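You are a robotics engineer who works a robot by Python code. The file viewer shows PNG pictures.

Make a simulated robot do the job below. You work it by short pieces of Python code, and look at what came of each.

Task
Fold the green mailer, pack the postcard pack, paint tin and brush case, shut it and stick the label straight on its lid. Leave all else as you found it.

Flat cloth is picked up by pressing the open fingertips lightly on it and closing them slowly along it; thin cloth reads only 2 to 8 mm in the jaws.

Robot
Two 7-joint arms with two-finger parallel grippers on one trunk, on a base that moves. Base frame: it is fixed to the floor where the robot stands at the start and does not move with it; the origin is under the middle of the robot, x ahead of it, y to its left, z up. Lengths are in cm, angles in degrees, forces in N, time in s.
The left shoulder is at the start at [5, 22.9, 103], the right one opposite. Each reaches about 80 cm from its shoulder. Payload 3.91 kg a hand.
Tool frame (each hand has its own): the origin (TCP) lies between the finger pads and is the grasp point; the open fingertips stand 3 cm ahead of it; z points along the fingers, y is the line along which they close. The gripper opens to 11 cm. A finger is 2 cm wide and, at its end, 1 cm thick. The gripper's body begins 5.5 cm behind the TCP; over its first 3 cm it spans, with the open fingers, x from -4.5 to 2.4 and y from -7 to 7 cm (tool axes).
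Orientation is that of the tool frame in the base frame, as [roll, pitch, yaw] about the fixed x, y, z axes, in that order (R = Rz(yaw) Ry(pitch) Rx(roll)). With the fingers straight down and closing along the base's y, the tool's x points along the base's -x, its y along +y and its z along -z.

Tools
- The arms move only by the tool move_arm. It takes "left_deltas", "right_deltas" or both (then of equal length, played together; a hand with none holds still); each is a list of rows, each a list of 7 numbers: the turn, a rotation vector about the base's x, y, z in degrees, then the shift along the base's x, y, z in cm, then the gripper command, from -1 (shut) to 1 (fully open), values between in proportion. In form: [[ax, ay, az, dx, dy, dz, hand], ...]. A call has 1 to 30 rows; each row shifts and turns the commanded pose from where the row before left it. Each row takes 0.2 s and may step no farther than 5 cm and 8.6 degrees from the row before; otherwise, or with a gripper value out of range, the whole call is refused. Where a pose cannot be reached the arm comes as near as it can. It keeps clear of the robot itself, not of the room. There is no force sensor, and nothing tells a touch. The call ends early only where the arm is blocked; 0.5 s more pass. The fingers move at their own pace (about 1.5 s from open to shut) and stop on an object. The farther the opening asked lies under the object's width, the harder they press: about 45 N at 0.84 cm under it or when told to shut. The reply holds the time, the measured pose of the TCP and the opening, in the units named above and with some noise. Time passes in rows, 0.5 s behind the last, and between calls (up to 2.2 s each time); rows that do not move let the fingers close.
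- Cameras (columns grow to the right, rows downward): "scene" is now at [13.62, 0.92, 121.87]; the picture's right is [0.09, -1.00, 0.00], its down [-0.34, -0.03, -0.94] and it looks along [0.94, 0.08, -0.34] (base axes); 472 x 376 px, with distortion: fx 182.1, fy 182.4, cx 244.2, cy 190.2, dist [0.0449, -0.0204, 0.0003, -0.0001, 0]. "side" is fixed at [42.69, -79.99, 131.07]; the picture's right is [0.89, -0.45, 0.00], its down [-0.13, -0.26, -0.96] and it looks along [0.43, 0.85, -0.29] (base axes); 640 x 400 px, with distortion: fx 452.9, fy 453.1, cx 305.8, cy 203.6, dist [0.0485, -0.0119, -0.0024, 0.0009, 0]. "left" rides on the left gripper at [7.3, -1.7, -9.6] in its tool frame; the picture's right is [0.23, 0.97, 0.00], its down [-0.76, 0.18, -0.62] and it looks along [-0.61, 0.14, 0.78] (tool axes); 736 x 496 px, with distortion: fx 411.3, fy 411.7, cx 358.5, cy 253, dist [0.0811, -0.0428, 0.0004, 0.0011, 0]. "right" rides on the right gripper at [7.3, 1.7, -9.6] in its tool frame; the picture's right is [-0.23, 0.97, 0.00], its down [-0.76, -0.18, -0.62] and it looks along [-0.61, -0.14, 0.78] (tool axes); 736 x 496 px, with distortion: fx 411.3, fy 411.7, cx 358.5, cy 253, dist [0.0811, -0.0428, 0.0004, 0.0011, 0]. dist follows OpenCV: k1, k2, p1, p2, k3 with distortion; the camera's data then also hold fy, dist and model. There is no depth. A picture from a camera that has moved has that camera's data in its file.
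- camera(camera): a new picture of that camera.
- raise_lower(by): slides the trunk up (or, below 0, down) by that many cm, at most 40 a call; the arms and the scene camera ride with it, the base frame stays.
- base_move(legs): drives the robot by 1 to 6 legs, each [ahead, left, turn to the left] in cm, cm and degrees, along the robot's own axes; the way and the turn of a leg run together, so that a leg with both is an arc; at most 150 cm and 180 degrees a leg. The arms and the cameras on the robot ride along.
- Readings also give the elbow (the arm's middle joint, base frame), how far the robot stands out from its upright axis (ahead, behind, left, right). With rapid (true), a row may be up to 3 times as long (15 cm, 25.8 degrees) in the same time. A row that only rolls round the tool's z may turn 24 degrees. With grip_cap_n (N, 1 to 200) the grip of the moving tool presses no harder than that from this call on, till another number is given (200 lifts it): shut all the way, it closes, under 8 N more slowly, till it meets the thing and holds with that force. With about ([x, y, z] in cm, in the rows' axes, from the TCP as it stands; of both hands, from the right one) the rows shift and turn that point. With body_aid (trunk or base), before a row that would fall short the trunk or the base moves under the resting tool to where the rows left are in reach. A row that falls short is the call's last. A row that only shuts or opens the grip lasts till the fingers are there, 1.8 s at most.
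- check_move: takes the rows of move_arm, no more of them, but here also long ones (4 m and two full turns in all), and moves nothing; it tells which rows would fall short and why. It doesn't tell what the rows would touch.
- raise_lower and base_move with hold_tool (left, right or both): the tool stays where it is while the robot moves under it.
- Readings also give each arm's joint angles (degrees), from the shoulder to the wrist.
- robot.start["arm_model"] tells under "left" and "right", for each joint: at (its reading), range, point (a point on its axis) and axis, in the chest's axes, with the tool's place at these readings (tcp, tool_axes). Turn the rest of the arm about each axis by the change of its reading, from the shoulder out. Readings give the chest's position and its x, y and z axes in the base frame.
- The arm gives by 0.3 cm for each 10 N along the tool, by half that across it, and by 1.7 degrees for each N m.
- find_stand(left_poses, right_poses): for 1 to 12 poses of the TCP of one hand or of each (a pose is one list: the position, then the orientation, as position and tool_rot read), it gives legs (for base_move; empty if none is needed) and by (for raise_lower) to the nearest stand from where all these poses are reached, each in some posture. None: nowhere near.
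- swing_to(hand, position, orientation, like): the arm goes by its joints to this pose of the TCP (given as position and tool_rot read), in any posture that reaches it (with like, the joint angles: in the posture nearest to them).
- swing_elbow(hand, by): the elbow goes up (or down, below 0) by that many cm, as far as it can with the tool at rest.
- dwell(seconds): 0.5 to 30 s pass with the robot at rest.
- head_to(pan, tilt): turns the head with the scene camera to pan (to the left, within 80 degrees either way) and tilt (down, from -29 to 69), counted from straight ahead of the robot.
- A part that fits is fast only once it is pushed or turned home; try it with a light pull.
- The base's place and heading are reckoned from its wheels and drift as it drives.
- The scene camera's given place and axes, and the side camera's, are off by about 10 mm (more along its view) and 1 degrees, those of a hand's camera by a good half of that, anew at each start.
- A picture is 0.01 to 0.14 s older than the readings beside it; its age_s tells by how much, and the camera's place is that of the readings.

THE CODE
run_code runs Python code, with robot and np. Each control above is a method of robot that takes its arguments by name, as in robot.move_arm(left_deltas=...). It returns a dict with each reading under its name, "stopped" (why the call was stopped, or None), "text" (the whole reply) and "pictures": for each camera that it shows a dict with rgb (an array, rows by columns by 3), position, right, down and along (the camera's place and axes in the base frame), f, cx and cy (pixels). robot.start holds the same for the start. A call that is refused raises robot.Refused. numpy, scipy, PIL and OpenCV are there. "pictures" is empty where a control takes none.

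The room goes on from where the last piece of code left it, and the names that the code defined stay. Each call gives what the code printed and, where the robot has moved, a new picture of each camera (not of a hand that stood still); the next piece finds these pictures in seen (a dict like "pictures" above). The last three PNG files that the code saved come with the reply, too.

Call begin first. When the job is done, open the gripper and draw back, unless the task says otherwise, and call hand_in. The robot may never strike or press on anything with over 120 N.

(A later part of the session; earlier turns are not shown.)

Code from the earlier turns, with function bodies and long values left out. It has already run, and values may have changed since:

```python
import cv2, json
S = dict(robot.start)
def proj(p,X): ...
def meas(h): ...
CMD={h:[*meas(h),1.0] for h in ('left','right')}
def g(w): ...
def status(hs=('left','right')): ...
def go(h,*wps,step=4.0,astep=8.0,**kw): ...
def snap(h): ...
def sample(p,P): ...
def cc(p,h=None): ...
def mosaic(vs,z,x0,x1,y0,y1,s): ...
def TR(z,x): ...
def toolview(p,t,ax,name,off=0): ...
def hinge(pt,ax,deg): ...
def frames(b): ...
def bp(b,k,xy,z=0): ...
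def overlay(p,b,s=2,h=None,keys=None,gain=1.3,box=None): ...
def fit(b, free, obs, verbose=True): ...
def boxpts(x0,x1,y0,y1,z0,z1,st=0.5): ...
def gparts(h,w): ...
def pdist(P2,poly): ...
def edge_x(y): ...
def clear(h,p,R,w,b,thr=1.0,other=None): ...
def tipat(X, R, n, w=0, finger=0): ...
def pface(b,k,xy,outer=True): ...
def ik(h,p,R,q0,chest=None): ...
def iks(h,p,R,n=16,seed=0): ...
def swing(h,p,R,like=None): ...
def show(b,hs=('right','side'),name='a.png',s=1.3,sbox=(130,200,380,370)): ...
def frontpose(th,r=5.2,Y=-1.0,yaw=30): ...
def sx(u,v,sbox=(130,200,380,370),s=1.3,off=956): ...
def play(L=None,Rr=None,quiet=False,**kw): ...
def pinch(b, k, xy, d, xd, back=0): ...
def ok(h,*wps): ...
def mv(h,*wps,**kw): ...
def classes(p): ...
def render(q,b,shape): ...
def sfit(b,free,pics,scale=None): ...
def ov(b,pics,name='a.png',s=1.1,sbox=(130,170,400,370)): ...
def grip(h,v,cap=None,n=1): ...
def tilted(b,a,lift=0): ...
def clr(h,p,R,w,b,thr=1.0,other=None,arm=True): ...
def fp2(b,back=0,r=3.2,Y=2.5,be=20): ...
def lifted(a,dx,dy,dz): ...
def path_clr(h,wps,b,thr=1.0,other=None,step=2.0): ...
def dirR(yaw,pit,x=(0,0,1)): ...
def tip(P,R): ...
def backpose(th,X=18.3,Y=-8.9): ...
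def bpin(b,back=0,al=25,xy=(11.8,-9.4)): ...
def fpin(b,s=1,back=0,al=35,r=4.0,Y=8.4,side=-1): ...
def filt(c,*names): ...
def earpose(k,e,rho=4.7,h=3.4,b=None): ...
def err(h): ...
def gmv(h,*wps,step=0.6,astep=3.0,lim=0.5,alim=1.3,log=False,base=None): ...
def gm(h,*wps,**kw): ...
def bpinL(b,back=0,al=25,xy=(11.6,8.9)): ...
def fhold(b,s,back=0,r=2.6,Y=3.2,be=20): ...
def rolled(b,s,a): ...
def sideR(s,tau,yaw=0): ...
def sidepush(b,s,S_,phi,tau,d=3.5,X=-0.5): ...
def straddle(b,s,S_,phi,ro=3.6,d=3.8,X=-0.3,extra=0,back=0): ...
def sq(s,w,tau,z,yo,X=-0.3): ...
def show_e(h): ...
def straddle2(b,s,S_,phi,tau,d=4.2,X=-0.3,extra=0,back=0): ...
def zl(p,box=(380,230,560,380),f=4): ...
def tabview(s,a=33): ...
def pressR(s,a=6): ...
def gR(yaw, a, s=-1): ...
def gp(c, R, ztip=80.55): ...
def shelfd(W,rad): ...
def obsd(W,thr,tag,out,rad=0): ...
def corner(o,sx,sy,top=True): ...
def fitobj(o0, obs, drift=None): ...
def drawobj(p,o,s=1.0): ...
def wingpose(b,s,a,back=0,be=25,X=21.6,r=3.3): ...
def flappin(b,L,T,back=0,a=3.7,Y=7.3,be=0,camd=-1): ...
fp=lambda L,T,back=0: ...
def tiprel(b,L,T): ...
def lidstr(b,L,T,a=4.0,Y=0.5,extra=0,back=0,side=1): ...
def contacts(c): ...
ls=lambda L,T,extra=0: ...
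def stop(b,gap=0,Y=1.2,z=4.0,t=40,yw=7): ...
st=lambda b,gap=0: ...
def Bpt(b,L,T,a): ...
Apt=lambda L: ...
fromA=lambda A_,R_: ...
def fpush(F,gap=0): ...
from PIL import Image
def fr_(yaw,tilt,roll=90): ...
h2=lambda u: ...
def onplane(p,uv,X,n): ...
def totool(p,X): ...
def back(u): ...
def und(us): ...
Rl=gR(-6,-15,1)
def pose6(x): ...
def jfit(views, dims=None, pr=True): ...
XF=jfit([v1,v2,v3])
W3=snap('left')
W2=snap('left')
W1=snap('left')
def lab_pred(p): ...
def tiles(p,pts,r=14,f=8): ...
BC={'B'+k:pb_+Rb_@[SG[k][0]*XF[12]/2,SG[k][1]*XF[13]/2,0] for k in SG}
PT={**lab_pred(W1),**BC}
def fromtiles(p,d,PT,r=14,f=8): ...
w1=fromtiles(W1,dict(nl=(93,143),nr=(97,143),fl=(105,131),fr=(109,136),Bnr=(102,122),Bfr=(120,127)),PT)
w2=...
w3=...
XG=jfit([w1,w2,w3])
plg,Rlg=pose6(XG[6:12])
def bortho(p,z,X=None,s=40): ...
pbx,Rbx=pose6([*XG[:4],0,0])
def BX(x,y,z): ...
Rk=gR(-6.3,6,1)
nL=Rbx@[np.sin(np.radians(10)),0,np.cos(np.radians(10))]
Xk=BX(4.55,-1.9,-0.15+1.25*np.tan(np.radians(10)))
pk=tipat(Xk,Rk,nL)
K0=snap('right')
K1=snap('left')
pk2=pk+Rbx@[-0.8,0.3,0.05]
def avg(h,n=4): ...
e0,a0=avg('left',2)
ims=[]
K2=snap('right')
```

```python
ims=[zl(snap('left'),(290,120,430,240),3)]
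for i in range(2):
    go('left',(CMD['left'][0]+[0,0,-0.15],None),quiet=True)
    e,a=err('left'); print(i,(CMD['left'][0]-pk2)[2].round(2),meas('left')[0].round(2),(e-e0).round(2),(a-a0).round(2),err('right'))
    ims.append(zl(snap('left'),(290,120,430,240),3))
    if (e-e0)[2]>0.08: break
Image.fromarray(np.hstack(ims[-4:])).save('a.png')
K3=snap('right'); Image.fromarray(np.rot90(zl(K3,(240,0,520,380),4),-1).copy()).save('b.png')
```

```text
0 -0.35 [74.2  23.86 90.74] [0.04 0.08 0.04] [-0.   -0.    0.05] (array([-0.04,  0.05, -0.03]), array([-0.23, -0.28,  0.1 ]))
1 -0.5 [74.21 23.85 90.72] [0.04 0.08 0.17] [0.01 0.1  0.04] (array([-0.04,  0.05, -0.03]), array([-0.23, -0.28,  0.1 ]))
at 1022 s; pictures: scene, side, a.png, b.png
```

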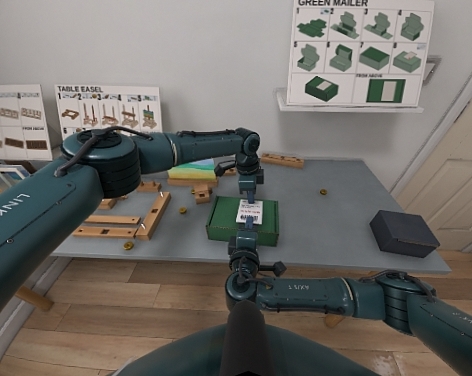

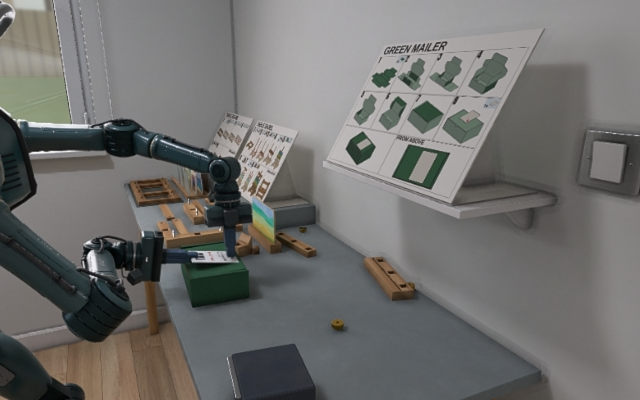

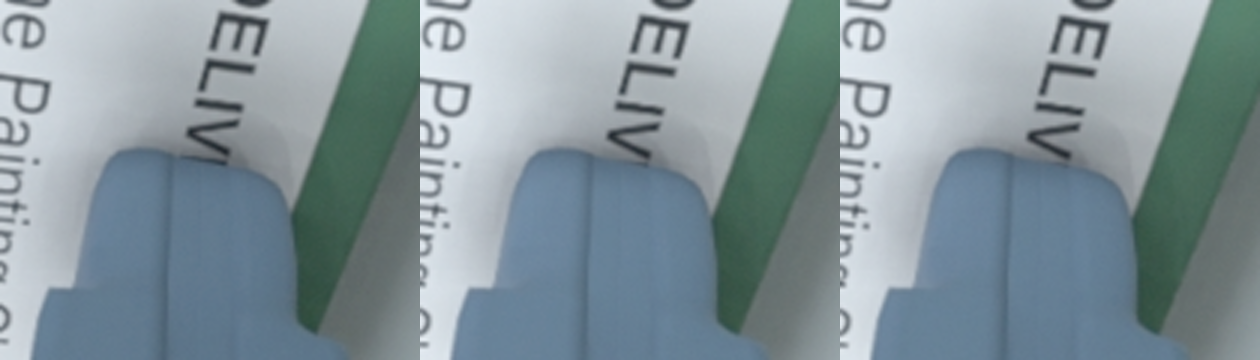

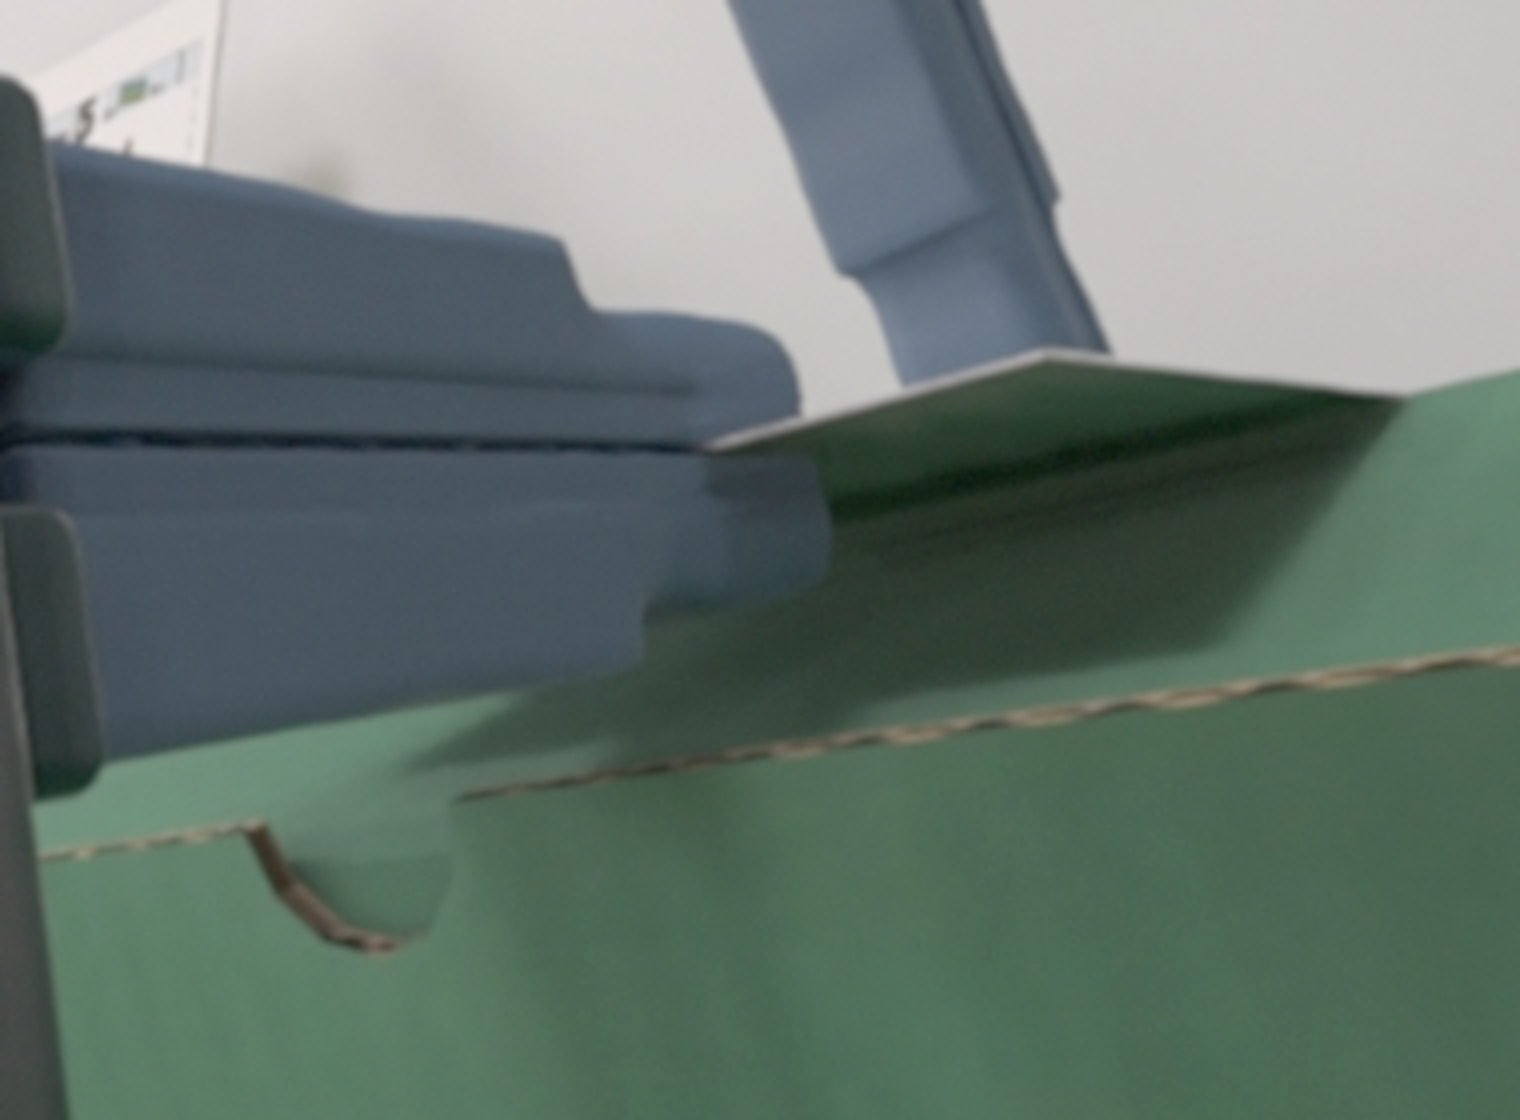

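```python
go('right',(CMD['right'][0]+[0,0,0.15],None,g(0.7)),quiet=True); grip('right',g(0.7))
K4=snap('left'); K5=snap('right')
ub=Rbx[:,0]
gm('right',(CMD['right'][0]-ub*0.7,None),step=0.25); status()
K6=snap('left'); K7=snap('right')
Image.fromarray(np.hstack([zl(K4,(0,0,450,340),2),zl(K6,(0,0,450,340),2)])).save('a.png')
Image.fromarray(np.rot90(zl(K7,(240,0,520,380),4),-1).copy()).save('b.png')
```

```text
right width 0.82
guarded ok, max dev [0.25 0.4 ]
left pos [74.18 23.77 90.59] rpy [-179.8    6.3   83.9] w 0.0 err [-0.14 -0.14  0.11] [-0.28  0.23  0.18] J [88.0, 0.0, -104.8, 50.4, 102.9, -73.2, -47.6] elb [54.17, 46.97, 115.81]
right pos [62.21 24.51 89.49] rpy [-100.3    0.6  -96.2] w 0.82 err [-0.11 -0.04 -0.03] [0.13 0.29 0.1 ] J [39.3, 16.1, -89.2, 106.8, -40.3, -96.0, 0.8] elb [42.28, -3.5, 93.99]
at 1025 s; pictures: scene, right, side, a.png, b.png
```

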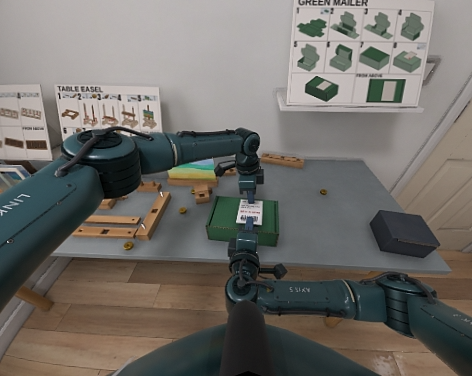

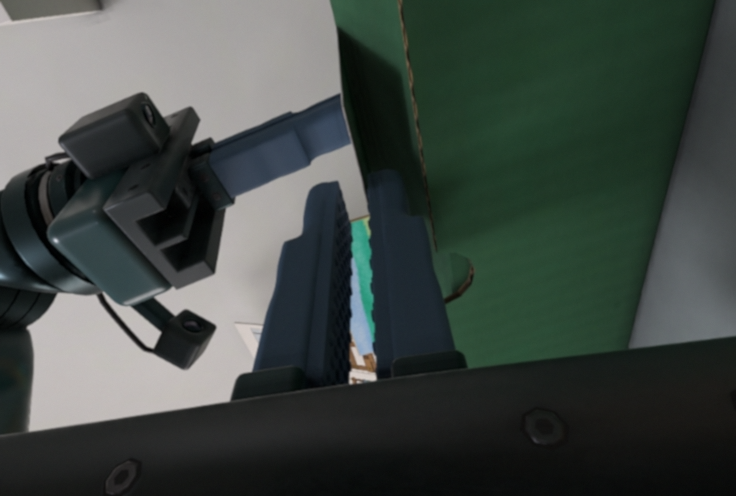

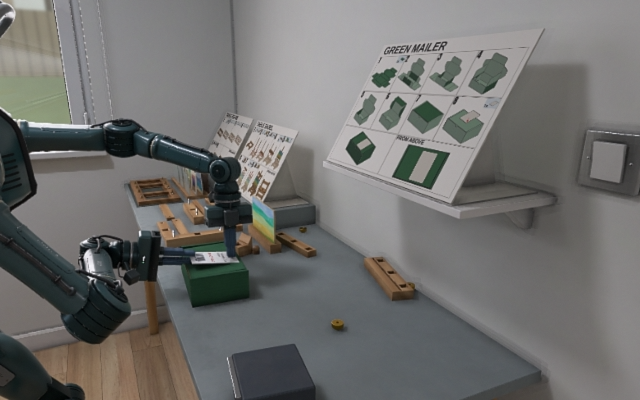

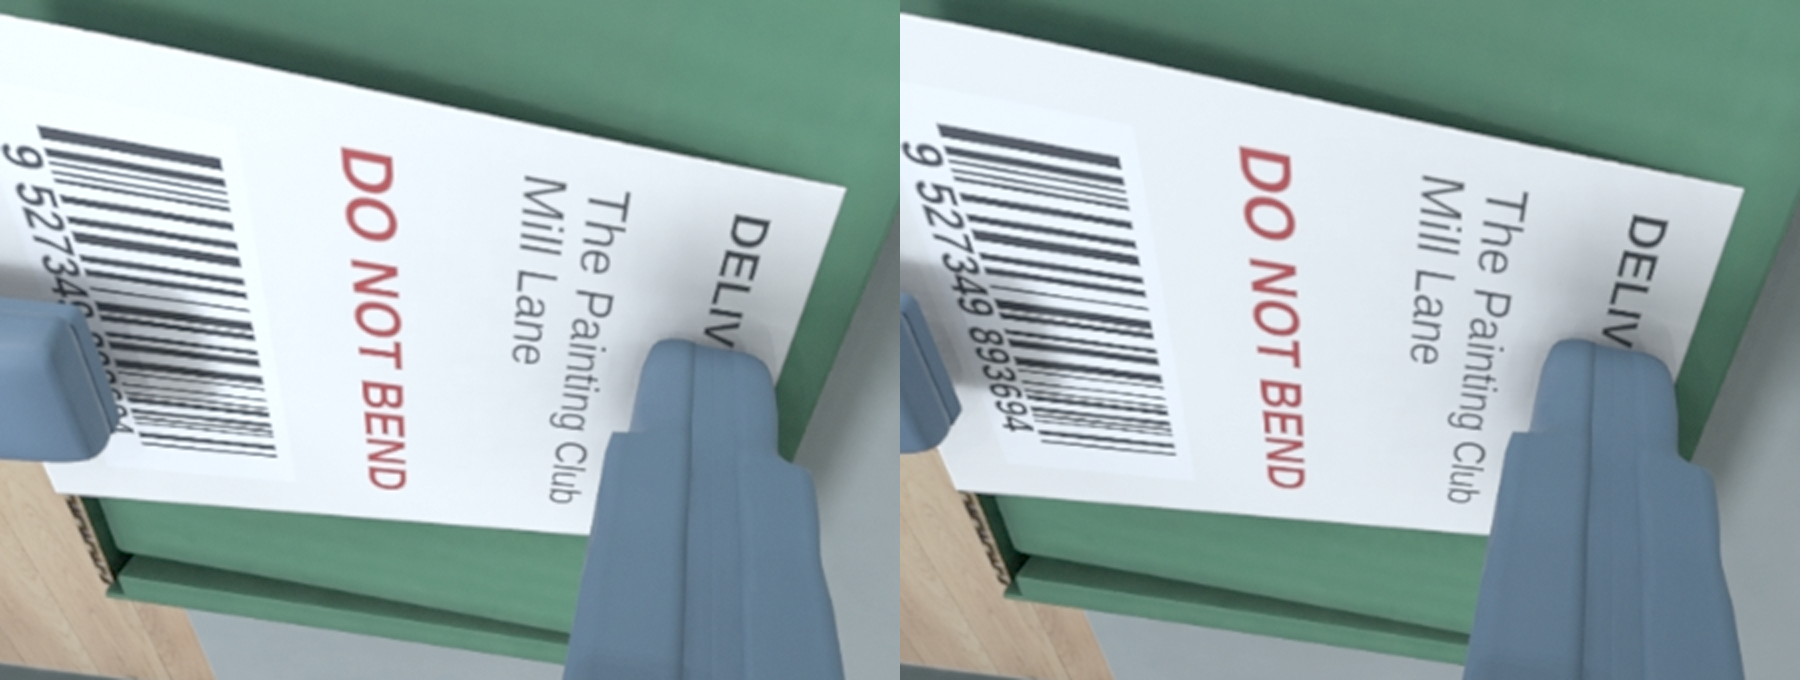

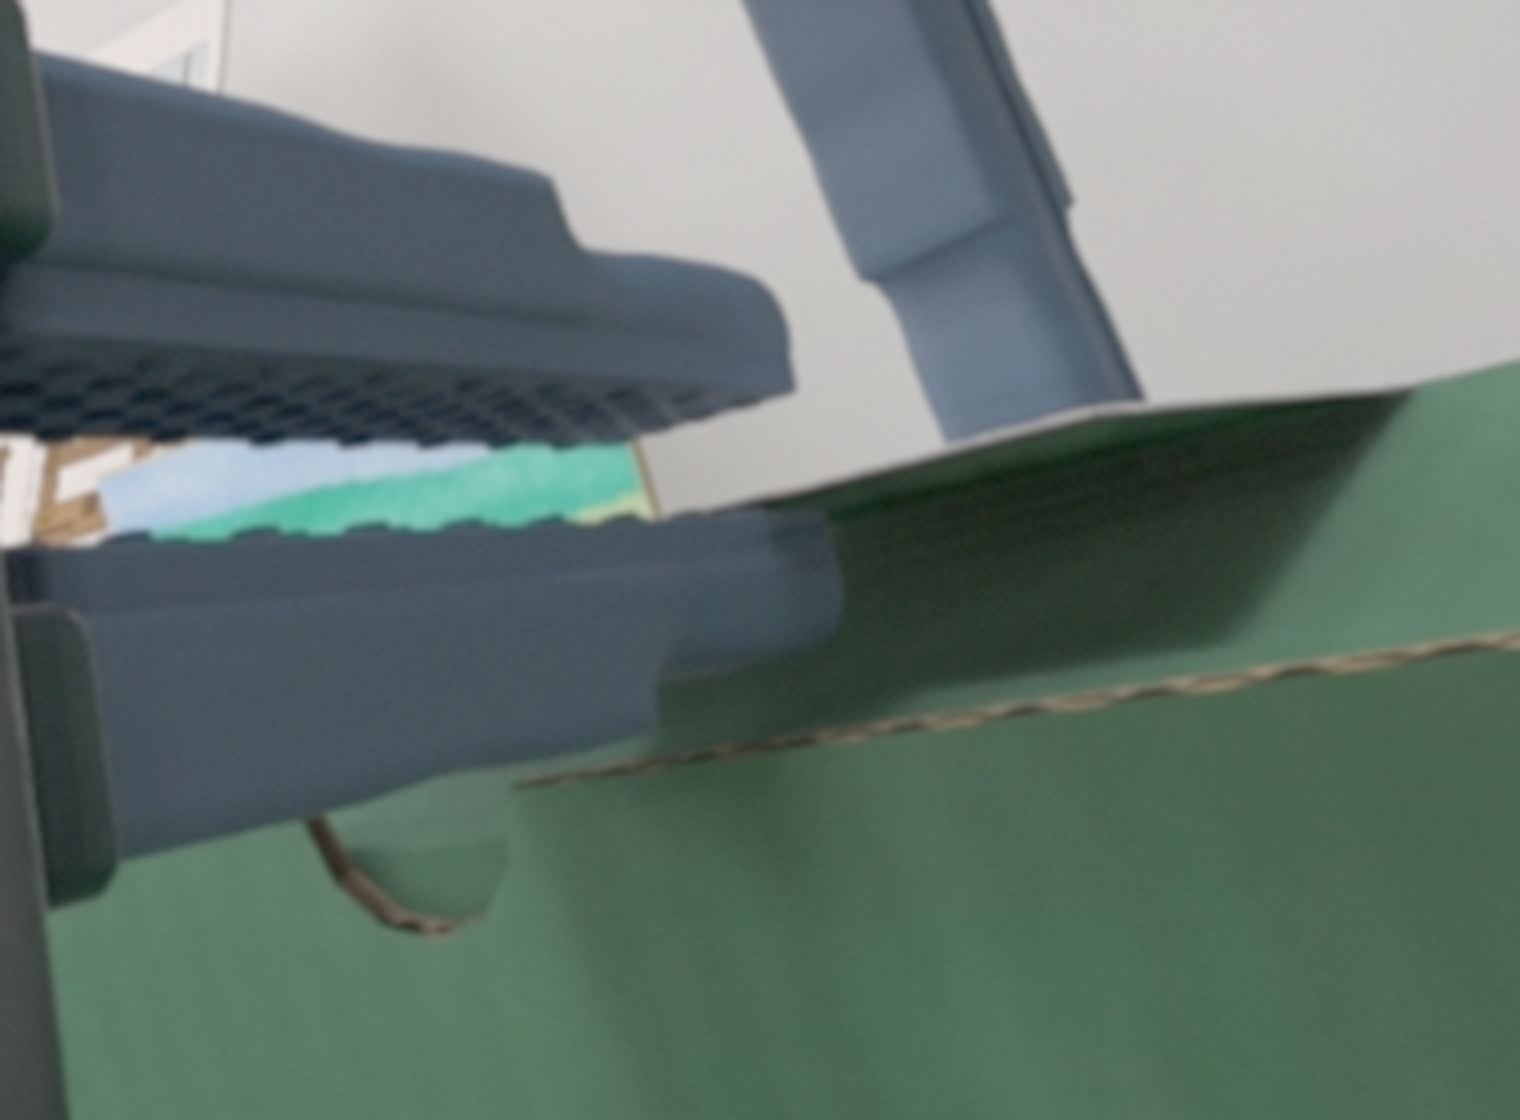

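```python
go('left',(CMD['left'][0]+[0,0,-0.12],None),quiet=True)
gm('right',(CMD['right'][0]-ub*1.8,None),step=0.25); status()
K8=snap('left'); K9=snap('right')
Image.fromarray(zl(K8,(0,0,500,360),3)).save('a.png')
Image.fromarray(np.rot90(zl(K9,(240,0,520,380),4),-1).copy()).save('b.png')
```

```text
guarded ok, max dev [0.3  0.29]
left pos [74.27 23.84 90.42] rpy [-179.9    6.1   83.9] w 0.0 err [-0.05 -0.07  0.06] [-0.09  0.11  0.19] J [87.8, 0.1, -104.9, 50.6, 102.7, -73.0, -47.4] elb [54.12, 47.16, 115.43]
right pos [60.56 24.7  89.67] rpy [-100.2    0.6  -96.2] w 0.81 err [ 0.03 -0.05  0.15] [0.12 0.19 0.1 ] J [37.9, 16.0, -90.3, 108.8, -42.1, -98.2, 0.1] elb [41.66, -3.6, 93.39]
at 1030 s; pictures: scene, right, side, a.png, b.png
```

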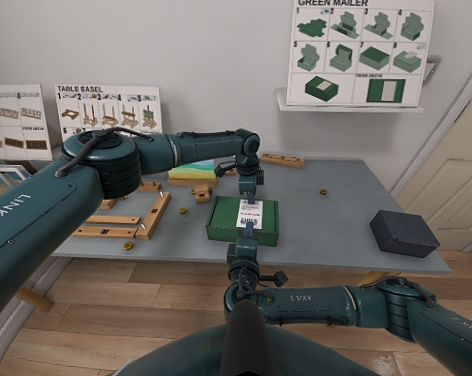

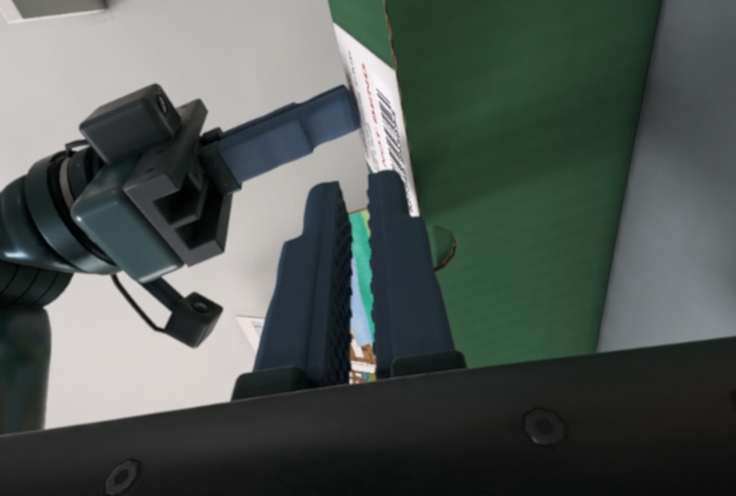

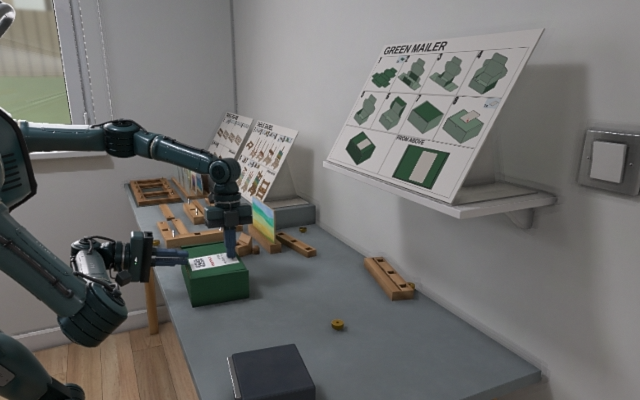

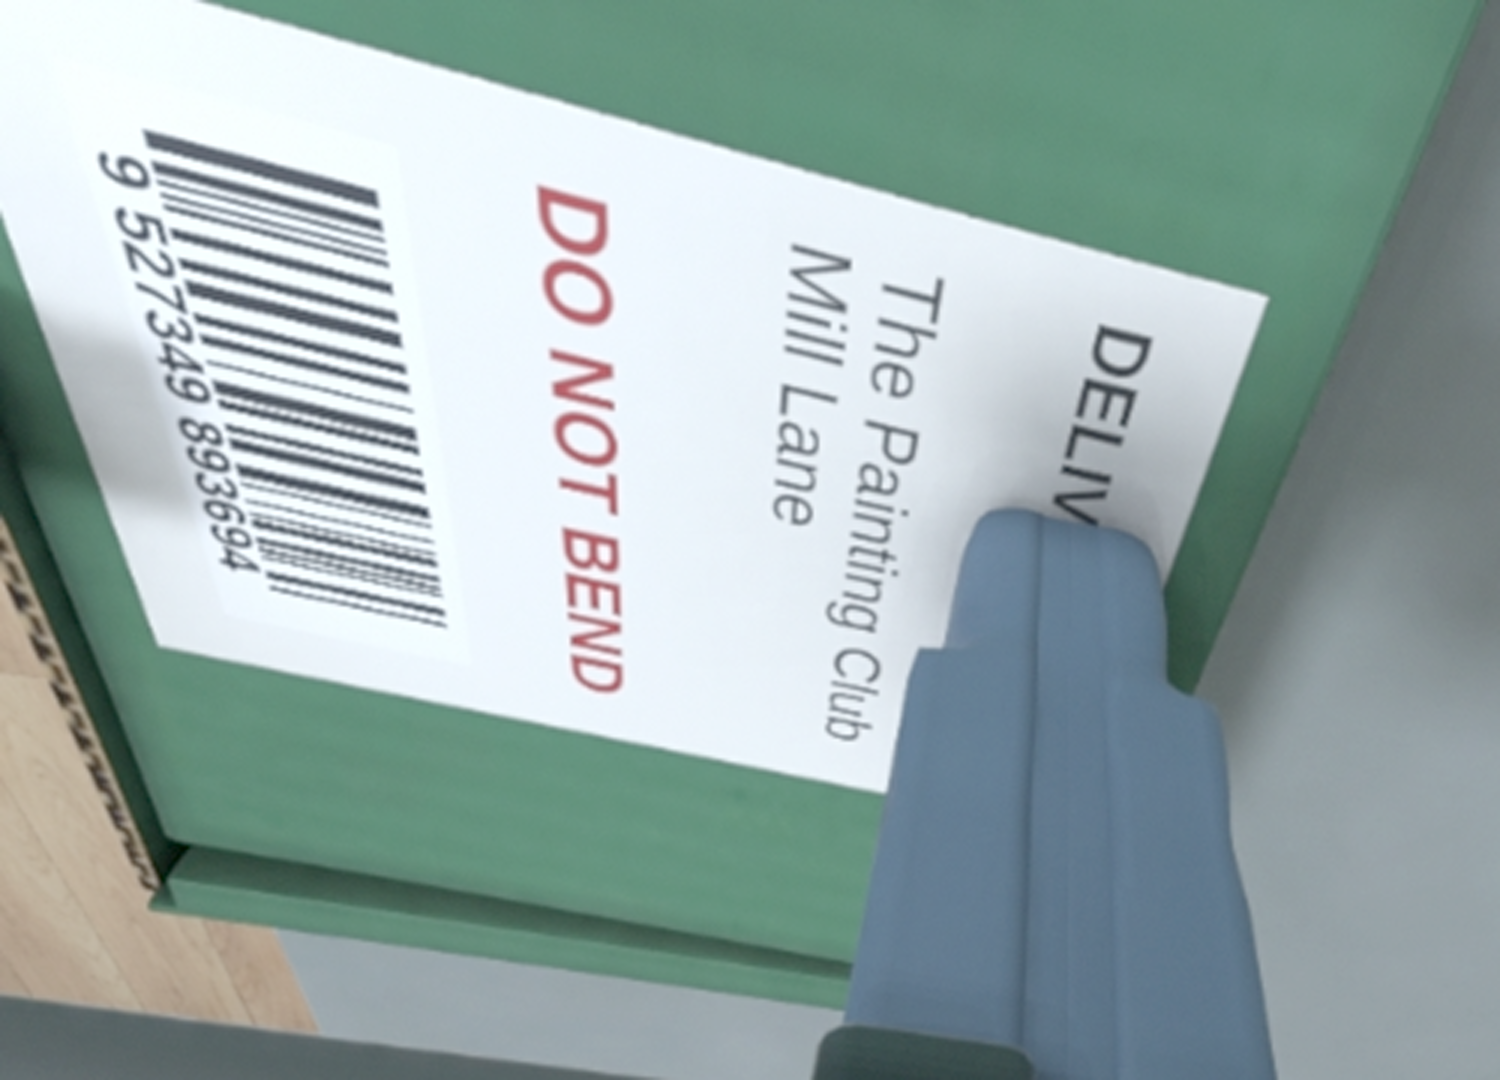

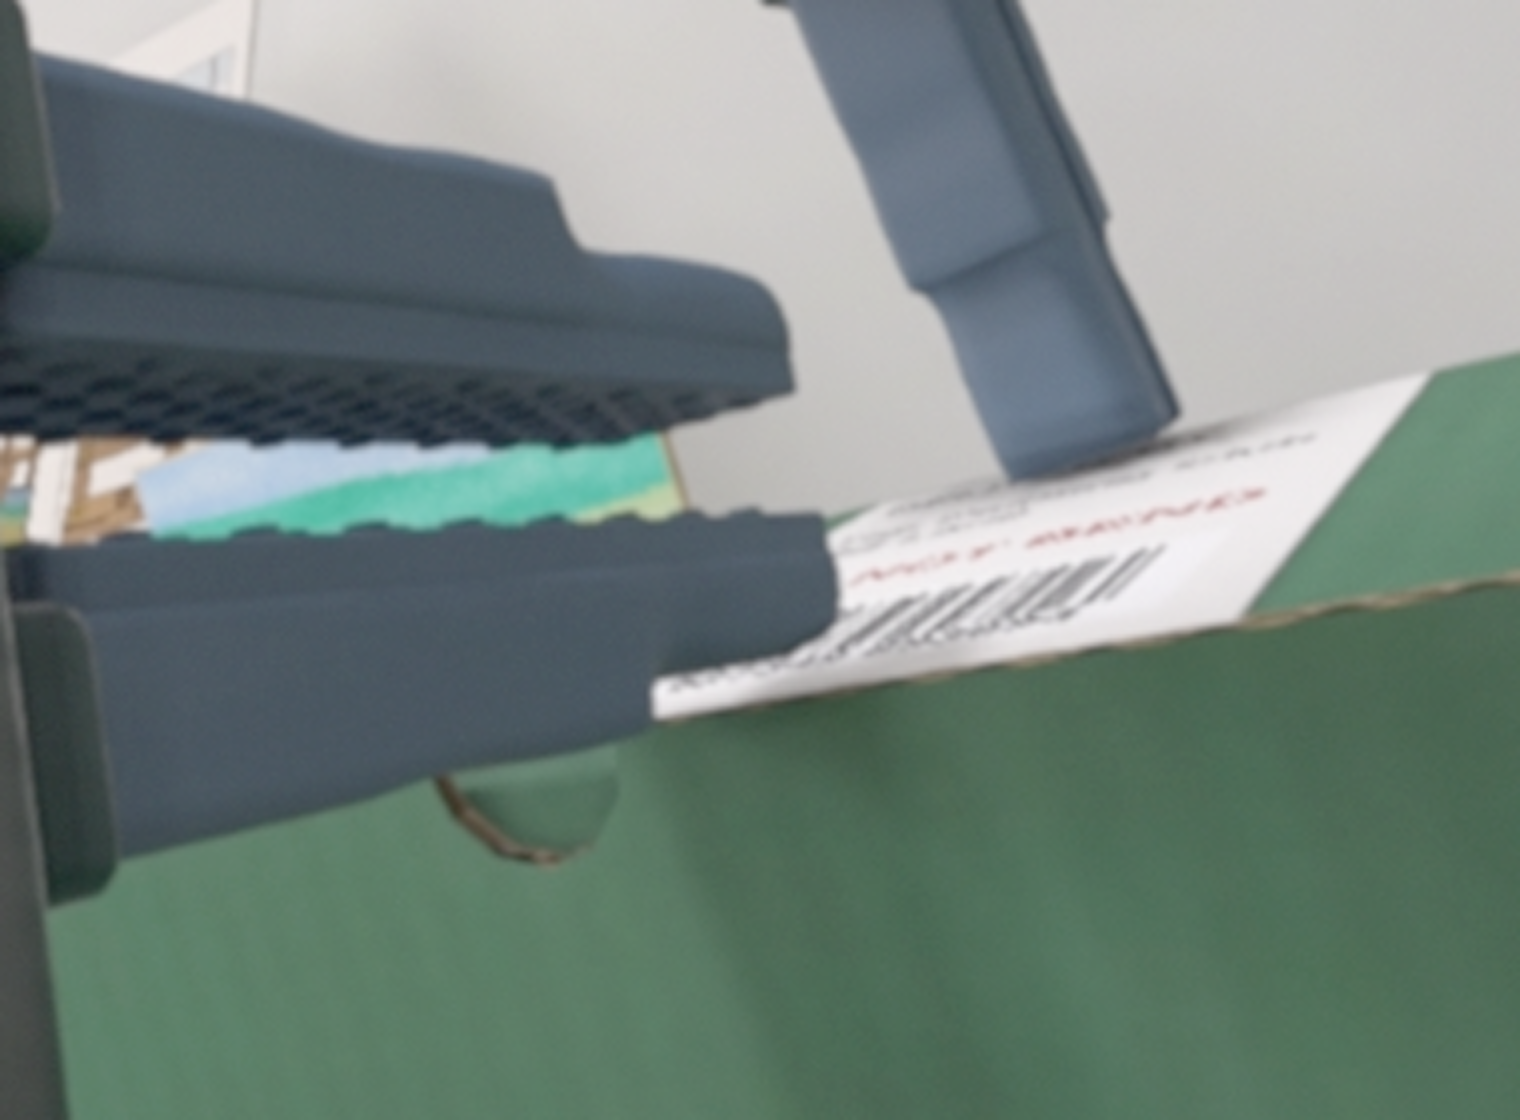

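```python
gm('right',(CMD['right'][0]-ub*5+[0,0,1.0],None),step=1.2)
gm('left',(CMD['left'][0]+[0,0,2],None),step=0.5)
mv('left',([73,27,99],Rk),([70.5,30,104],Rl,g(11)),step=3); grip('left',g(11))
M1=snap('left')
Image.fromarray(bortho(M1,-0.35,XG,50)).save('a.png')
Image.fromarray(cv2.resize(M1['rgb'],None,fx=2,fy=2,interpolation=cv2.INTER_CUBIC)).save('b.png')
```

```text
guarded ok, max dev [0.24 0.42]
guarded ok, max dev [0.23 0.41]
left pos [ 70.56  30.02 103.9 ] rpy [-179.9  -15.2   84. ] w 7.99 err [ 0.06  0.02 -0.1 ] [0.21 0.08 0.03] J [107.4, 4.8, -108.6, 68.3, 103.5, -93.5, -36.6] elb [53.03, 49.64, 125.98]
left width 10.98
at 1038 s; pictures: scene, right, left, side, a.png, b.png
```

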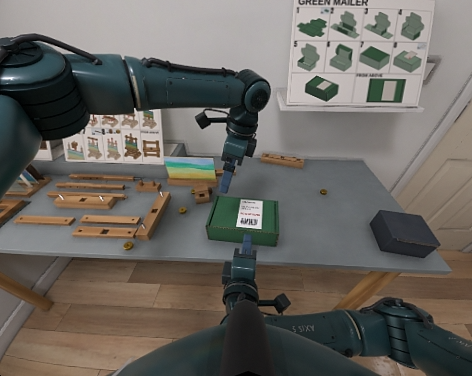

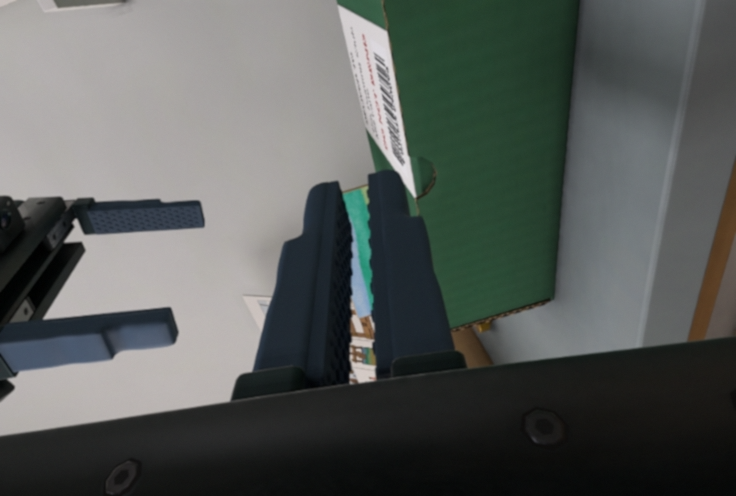

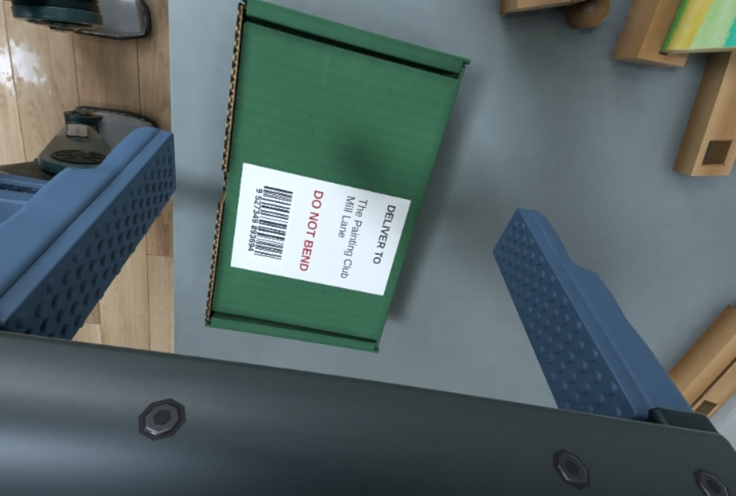

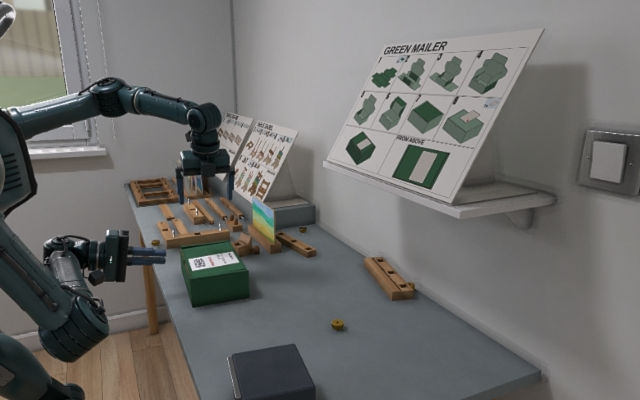

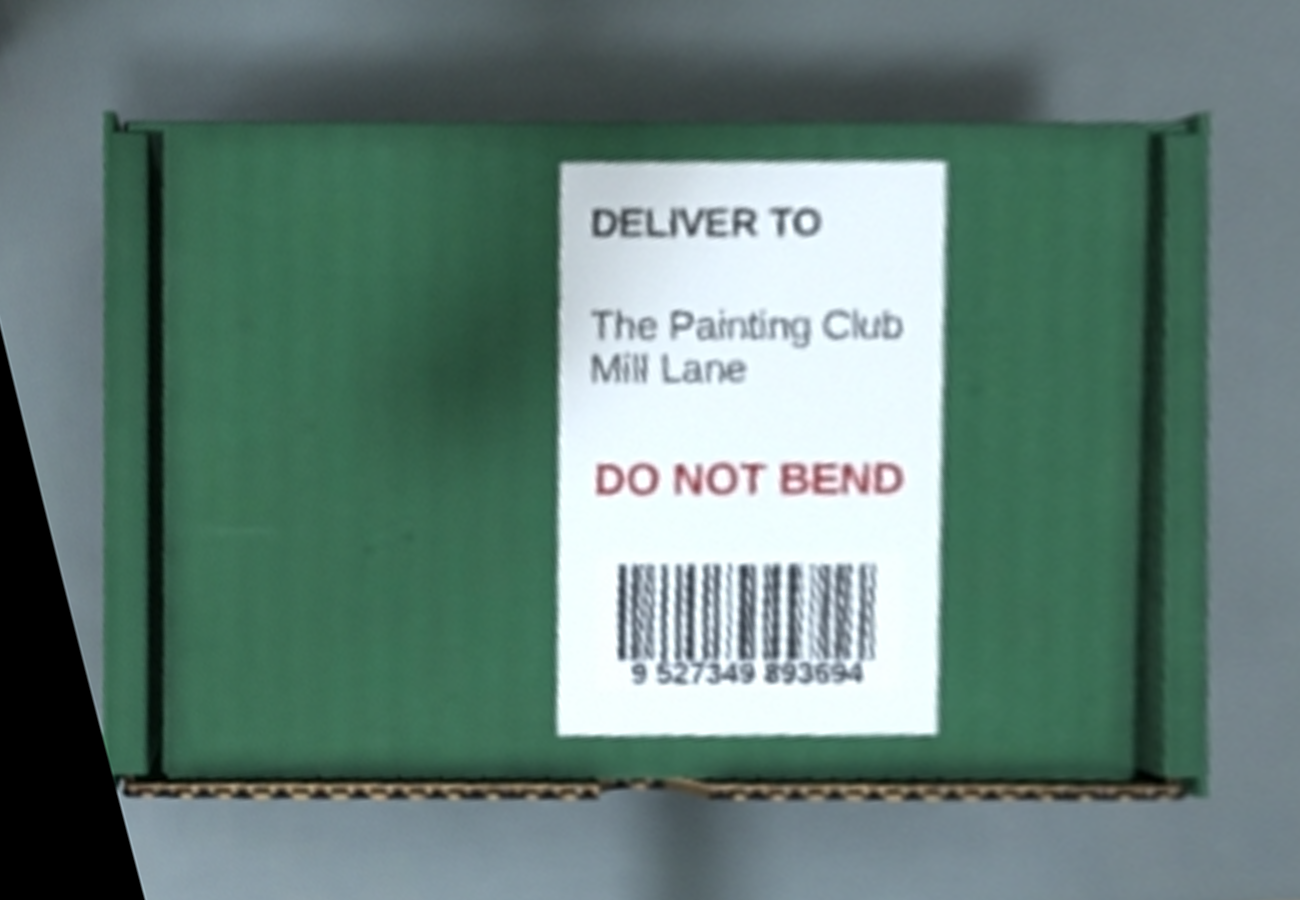

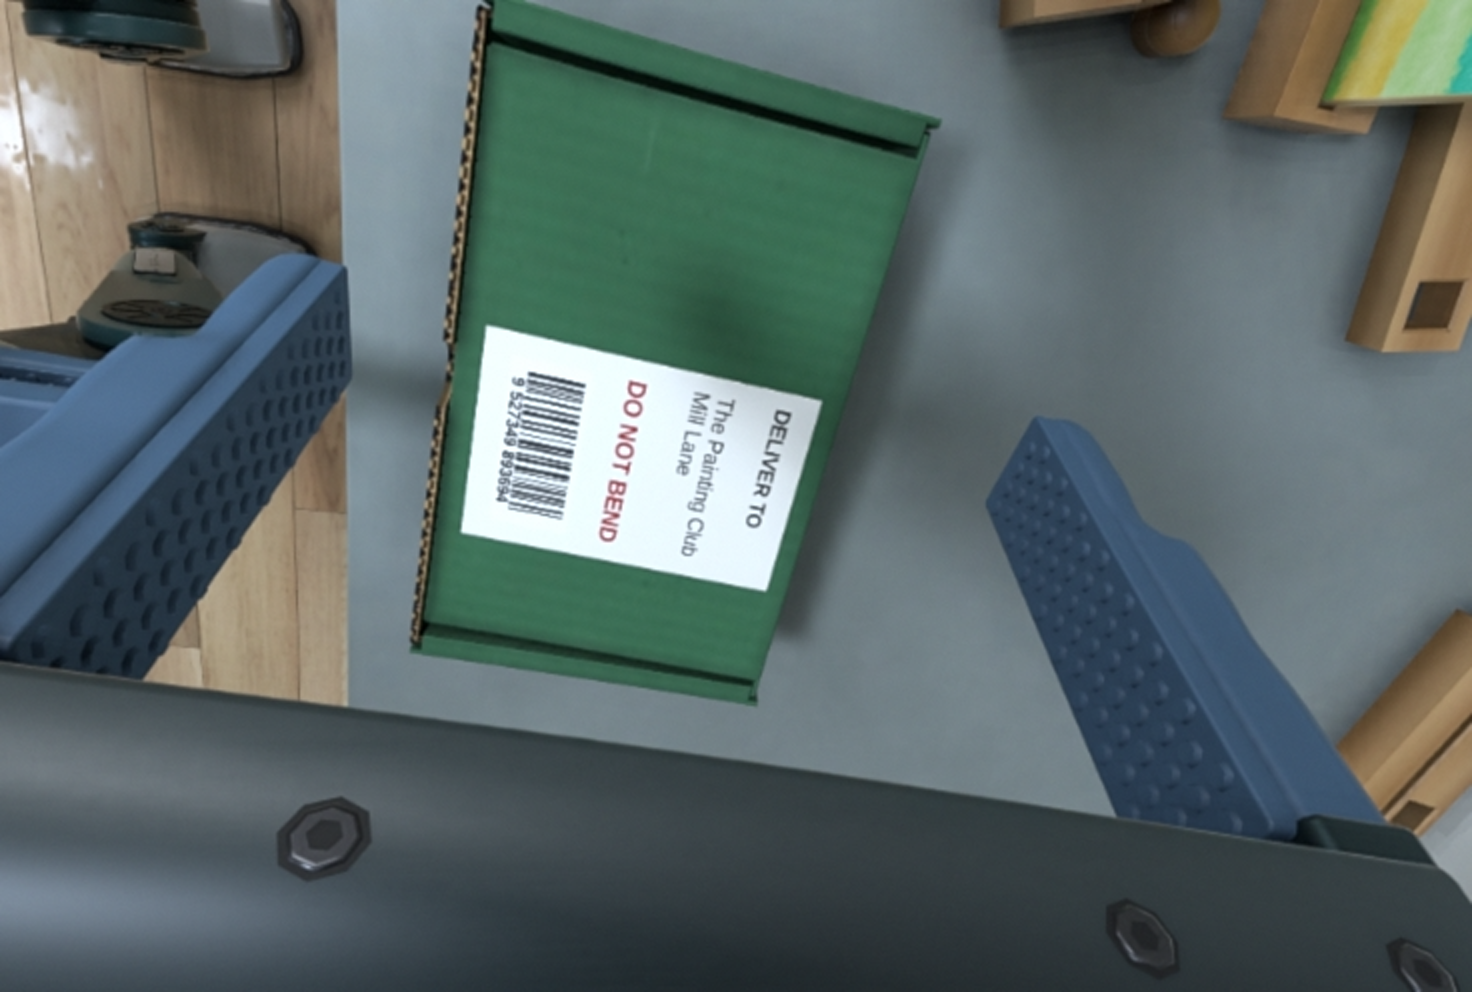

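```python
Rq=gR(-6.3,4,1)
def pressat(x,y,depth=0.38,hold=5):
    zs=90.27+x*np.tan(np.radians(2.7)); c=BX(x,y,0); p=np.array([c[0],c[1]+0.1,zs])
    gm('left',(np.r_[p[:2],max(CMD['left'][0][2],zs+1.3)],Rq),(p+[0,0,0.45],Rq),step=1.2)
    log=[]
    for i in range(9):
        go('left',(CMD['left'][0]+[0,0,-0.2 if i<3 else -0.15],None),quiet=True)
        e,a=err('left'); log.append((round(CMD['left'][0][2]-zs,2),round(e[2],2)))
        if e[2]>depth or np.linalg.norm(a)>1.0: break
    play([[0,0,0,0,0,0,CMD['left'][2]]]*hold,None,quiet=True)
    e,a=err('left'); print((x,y),log,'held',e,a,'z',round(meas('left')[0][2]-zs,2))
    pic=snap('right')
    go('left',(np.r_[CMD['left'][0][:2],zs+1.3],None),step=0.8,quiet=True)
    return pic
mv('left',(BX(0,-1.9,9),Rq,-1),step=3); grip('left',-1,cap=10,n=3)
mv('left',(BX(0,-1.9,4.5),Rq),step=2)
P1=pressat(0.05,-1.9,depth=0.33)
Image.fromarray(np.rot90(zl(P1,(240,0,620,380),3),-1).copy()).save('b.png')
```

```text
left pos [69.92 24.29 96.7 ] rpy [-180.     4.    83.7] w 9.21 err [ 0.02  0.08 -0.  ] [ 0.  0. -0.] J [97.3, 6.4, -104.8, 69.2, 104.5, -76.4, -36.0] elb [53.86, 50.38, 120.42]
left width 7.63
left pos [69.97 24.19 92.11] rpy [-179.9    4.    83.8] w 5.59 err [ 0.07 -0.02 -0.09] [0.01 0.1  0.09] J [92.3, 5.5, -106.2, 67.5, 101.1, -73.1, -36.3] elb [54.13, 50.31, 117.79]
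guarded ok, max dev [0.16 0.44]
(0.05, -1.9) [(np.float64(0.25), np.float64(-0.0)), (np.float64(0.05), np.float64(-0.0)), (np.float64(-0.15), np.float64(0.17)), (np.float64(-0.3), np.float64(0.3)), (np.float64(-0.45), np.float64(0.45))] held [ 0.1  -0.19  0.45] [ 0.01  0.1  -0.01] z -0.0
at 1048 s; pictures: scene, left, side, b.png
```

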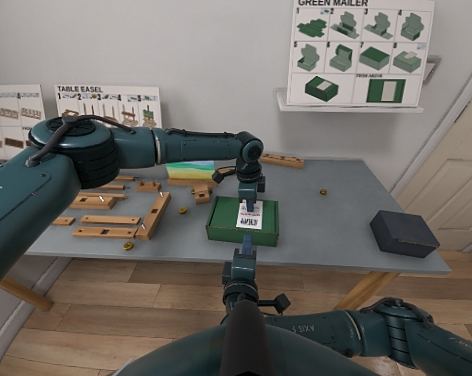

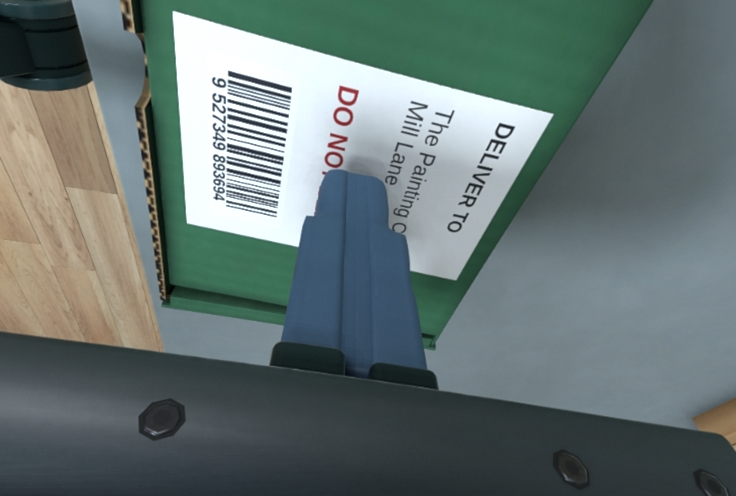

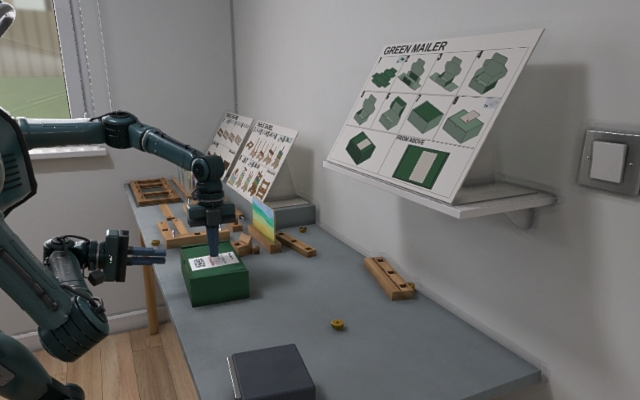

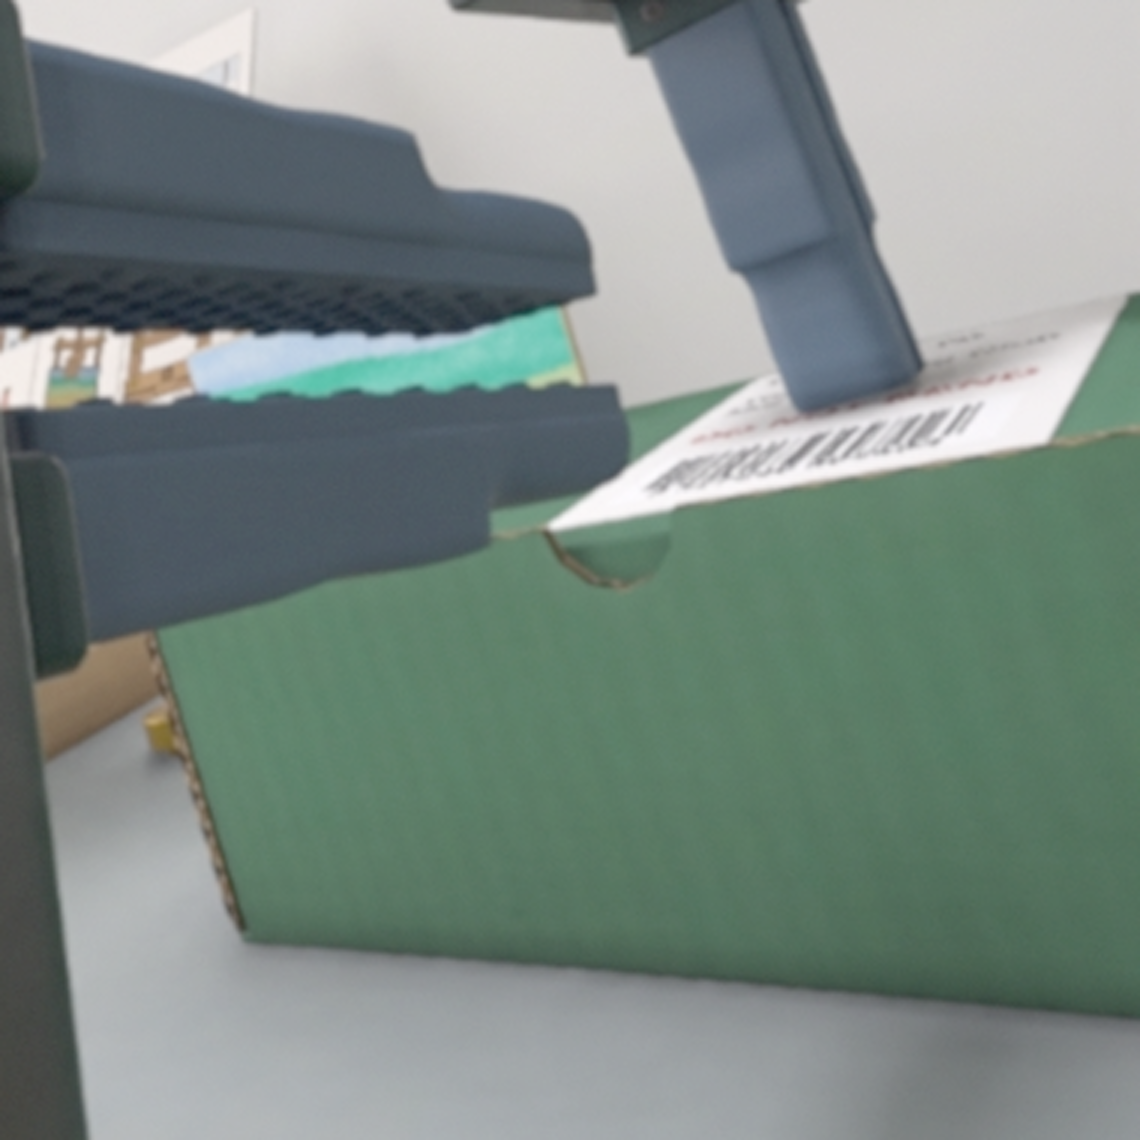

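```python
print(S['left_grip_width'])
for xy in [(4.3,-1.9),(4.3,-4.3),(0,-4.3),(-4.1,-4.3),(-4.1,-1.9),(-4.1,0.5),(0,0.5),(4.3,0.5)]:
    P2=pressat(*xy,depth=0.24,hold=4)
status(['left'])
```

```text
0.0
guarded ok, max dev [0.27 0.41]
(4.3, -1.9) [(np.float64(0.25), np.float64(0.04)), (np.float64(0.05), np.float64(-0.14)), (np.float64(-0.15), np.float64(0.03)), (np.float64(-0.3), np.float64(0.16)), (np.float64(-0.45), np.float64(0.43))] held [-0.   -0.15  0.43] [ 0.1  -0.01  0.  ] z -0.02
guarded ok, max dev [0.18 0.41]
(4.3, -4.3) [(np.float64(0.25), np.float64(-0.17)), (np.float64(0.05), np.float64(-0.07)), (np.float64(-0.15), np.float64(0.11)), (np.float64(-0.3), np.float64(0.24)), (np.float64(-0.45), np.float64(0.38))] held [ 0.   -0.09  0.38] [ 0.12  0.19 -0.01] z -0.07
guarded ok, max dev [0.34 0.46]
(0, -4.3) [(np.float64(0.25), np.float64(-0.12)), (np.float64(0.05), np.float64(0.08)), (np.float64(-0.15), np.float64(0.27))] held [-0.16 -0.08  0.26] [-0.17  0.32 -0.02] z 0.11
guarded ok, max dev [0.37 0.41]
(-4.1, -4.3) [(np.float64(0.25), np.float64(-0.03)), (np.float64(0.05), np.float64(-0.02)), (np.float64(-0.15), np.float64(0.16)), (np.float64(-0.3), np.float64(0.3))] held [-0.01 -0.13  0.3 ] [0.22 0.18 0.09] z 0.0
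guarded ok, max dev [0.32 0.36]
(-4.1, -1.9) [(np.float64(0.25), np.float64(-0.22)), (np.float64(0.05), np.float64(-0.09)), (np.float64(-0.15), np.float64(0.09)), (np.float64(-0.3), np.float64(0.22)), (np.float64(-0.45), np.float64(0.36))] held [-0.09 -0.08  0.36] [0.22 0.18 0.09] z -0.09
guarded ok, max dev [0.24 0.5 ]
(-4.1, 0.5) [(np.float64(0.25), np.float64(-0.14)), (np.float64(0.05), np.float64(0.06)), (np.float64(-0.15), np.float64(0.24))] held [ 0.08 -0.15  0.24] [ 0.02  0.2  -0.01] z 0.09
guarded ok, max dev [0.34 0.46]
(0, 0.5) [(np.float64(0.25), np.float64(-0.11)), (np.float64(0.05), np.float64(-0.02)), (np.float64(-0.15), np.float64(0.16)), (np.float64(-0.3), np.float64(0.3))] held [-0.05 -0.18  0.3 ] [0.12 0.19 0.09] z 0.0
guarded ok, max dev [0.4  0.41]
(4.3, 0.5) [(np.float64(0.25), np.float64(-0.11)), (np.float64(0.05), np.float64(-0.06)), (np.float64(-0.15), np.float64(0.13)), (np.float64(-0.3), np.float64(0.27))] held [-0.08 -0.09  0.26] [ 0.22  0.18 -0.11] z -0.04
left pos [74.45 26.21 91.64] rpy [-179.7    3.9   83.7] w 0.0 err [ 0.01 -0.01 -0.13] [ 0.13  0.29 -0.02] J [89.9, 3.2, -104.9, 54.1, 102.1, -75.4, -47.0] elb [54.21, 48.7, 116.47]
at 1098 s; pictures: scene, left, side
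```

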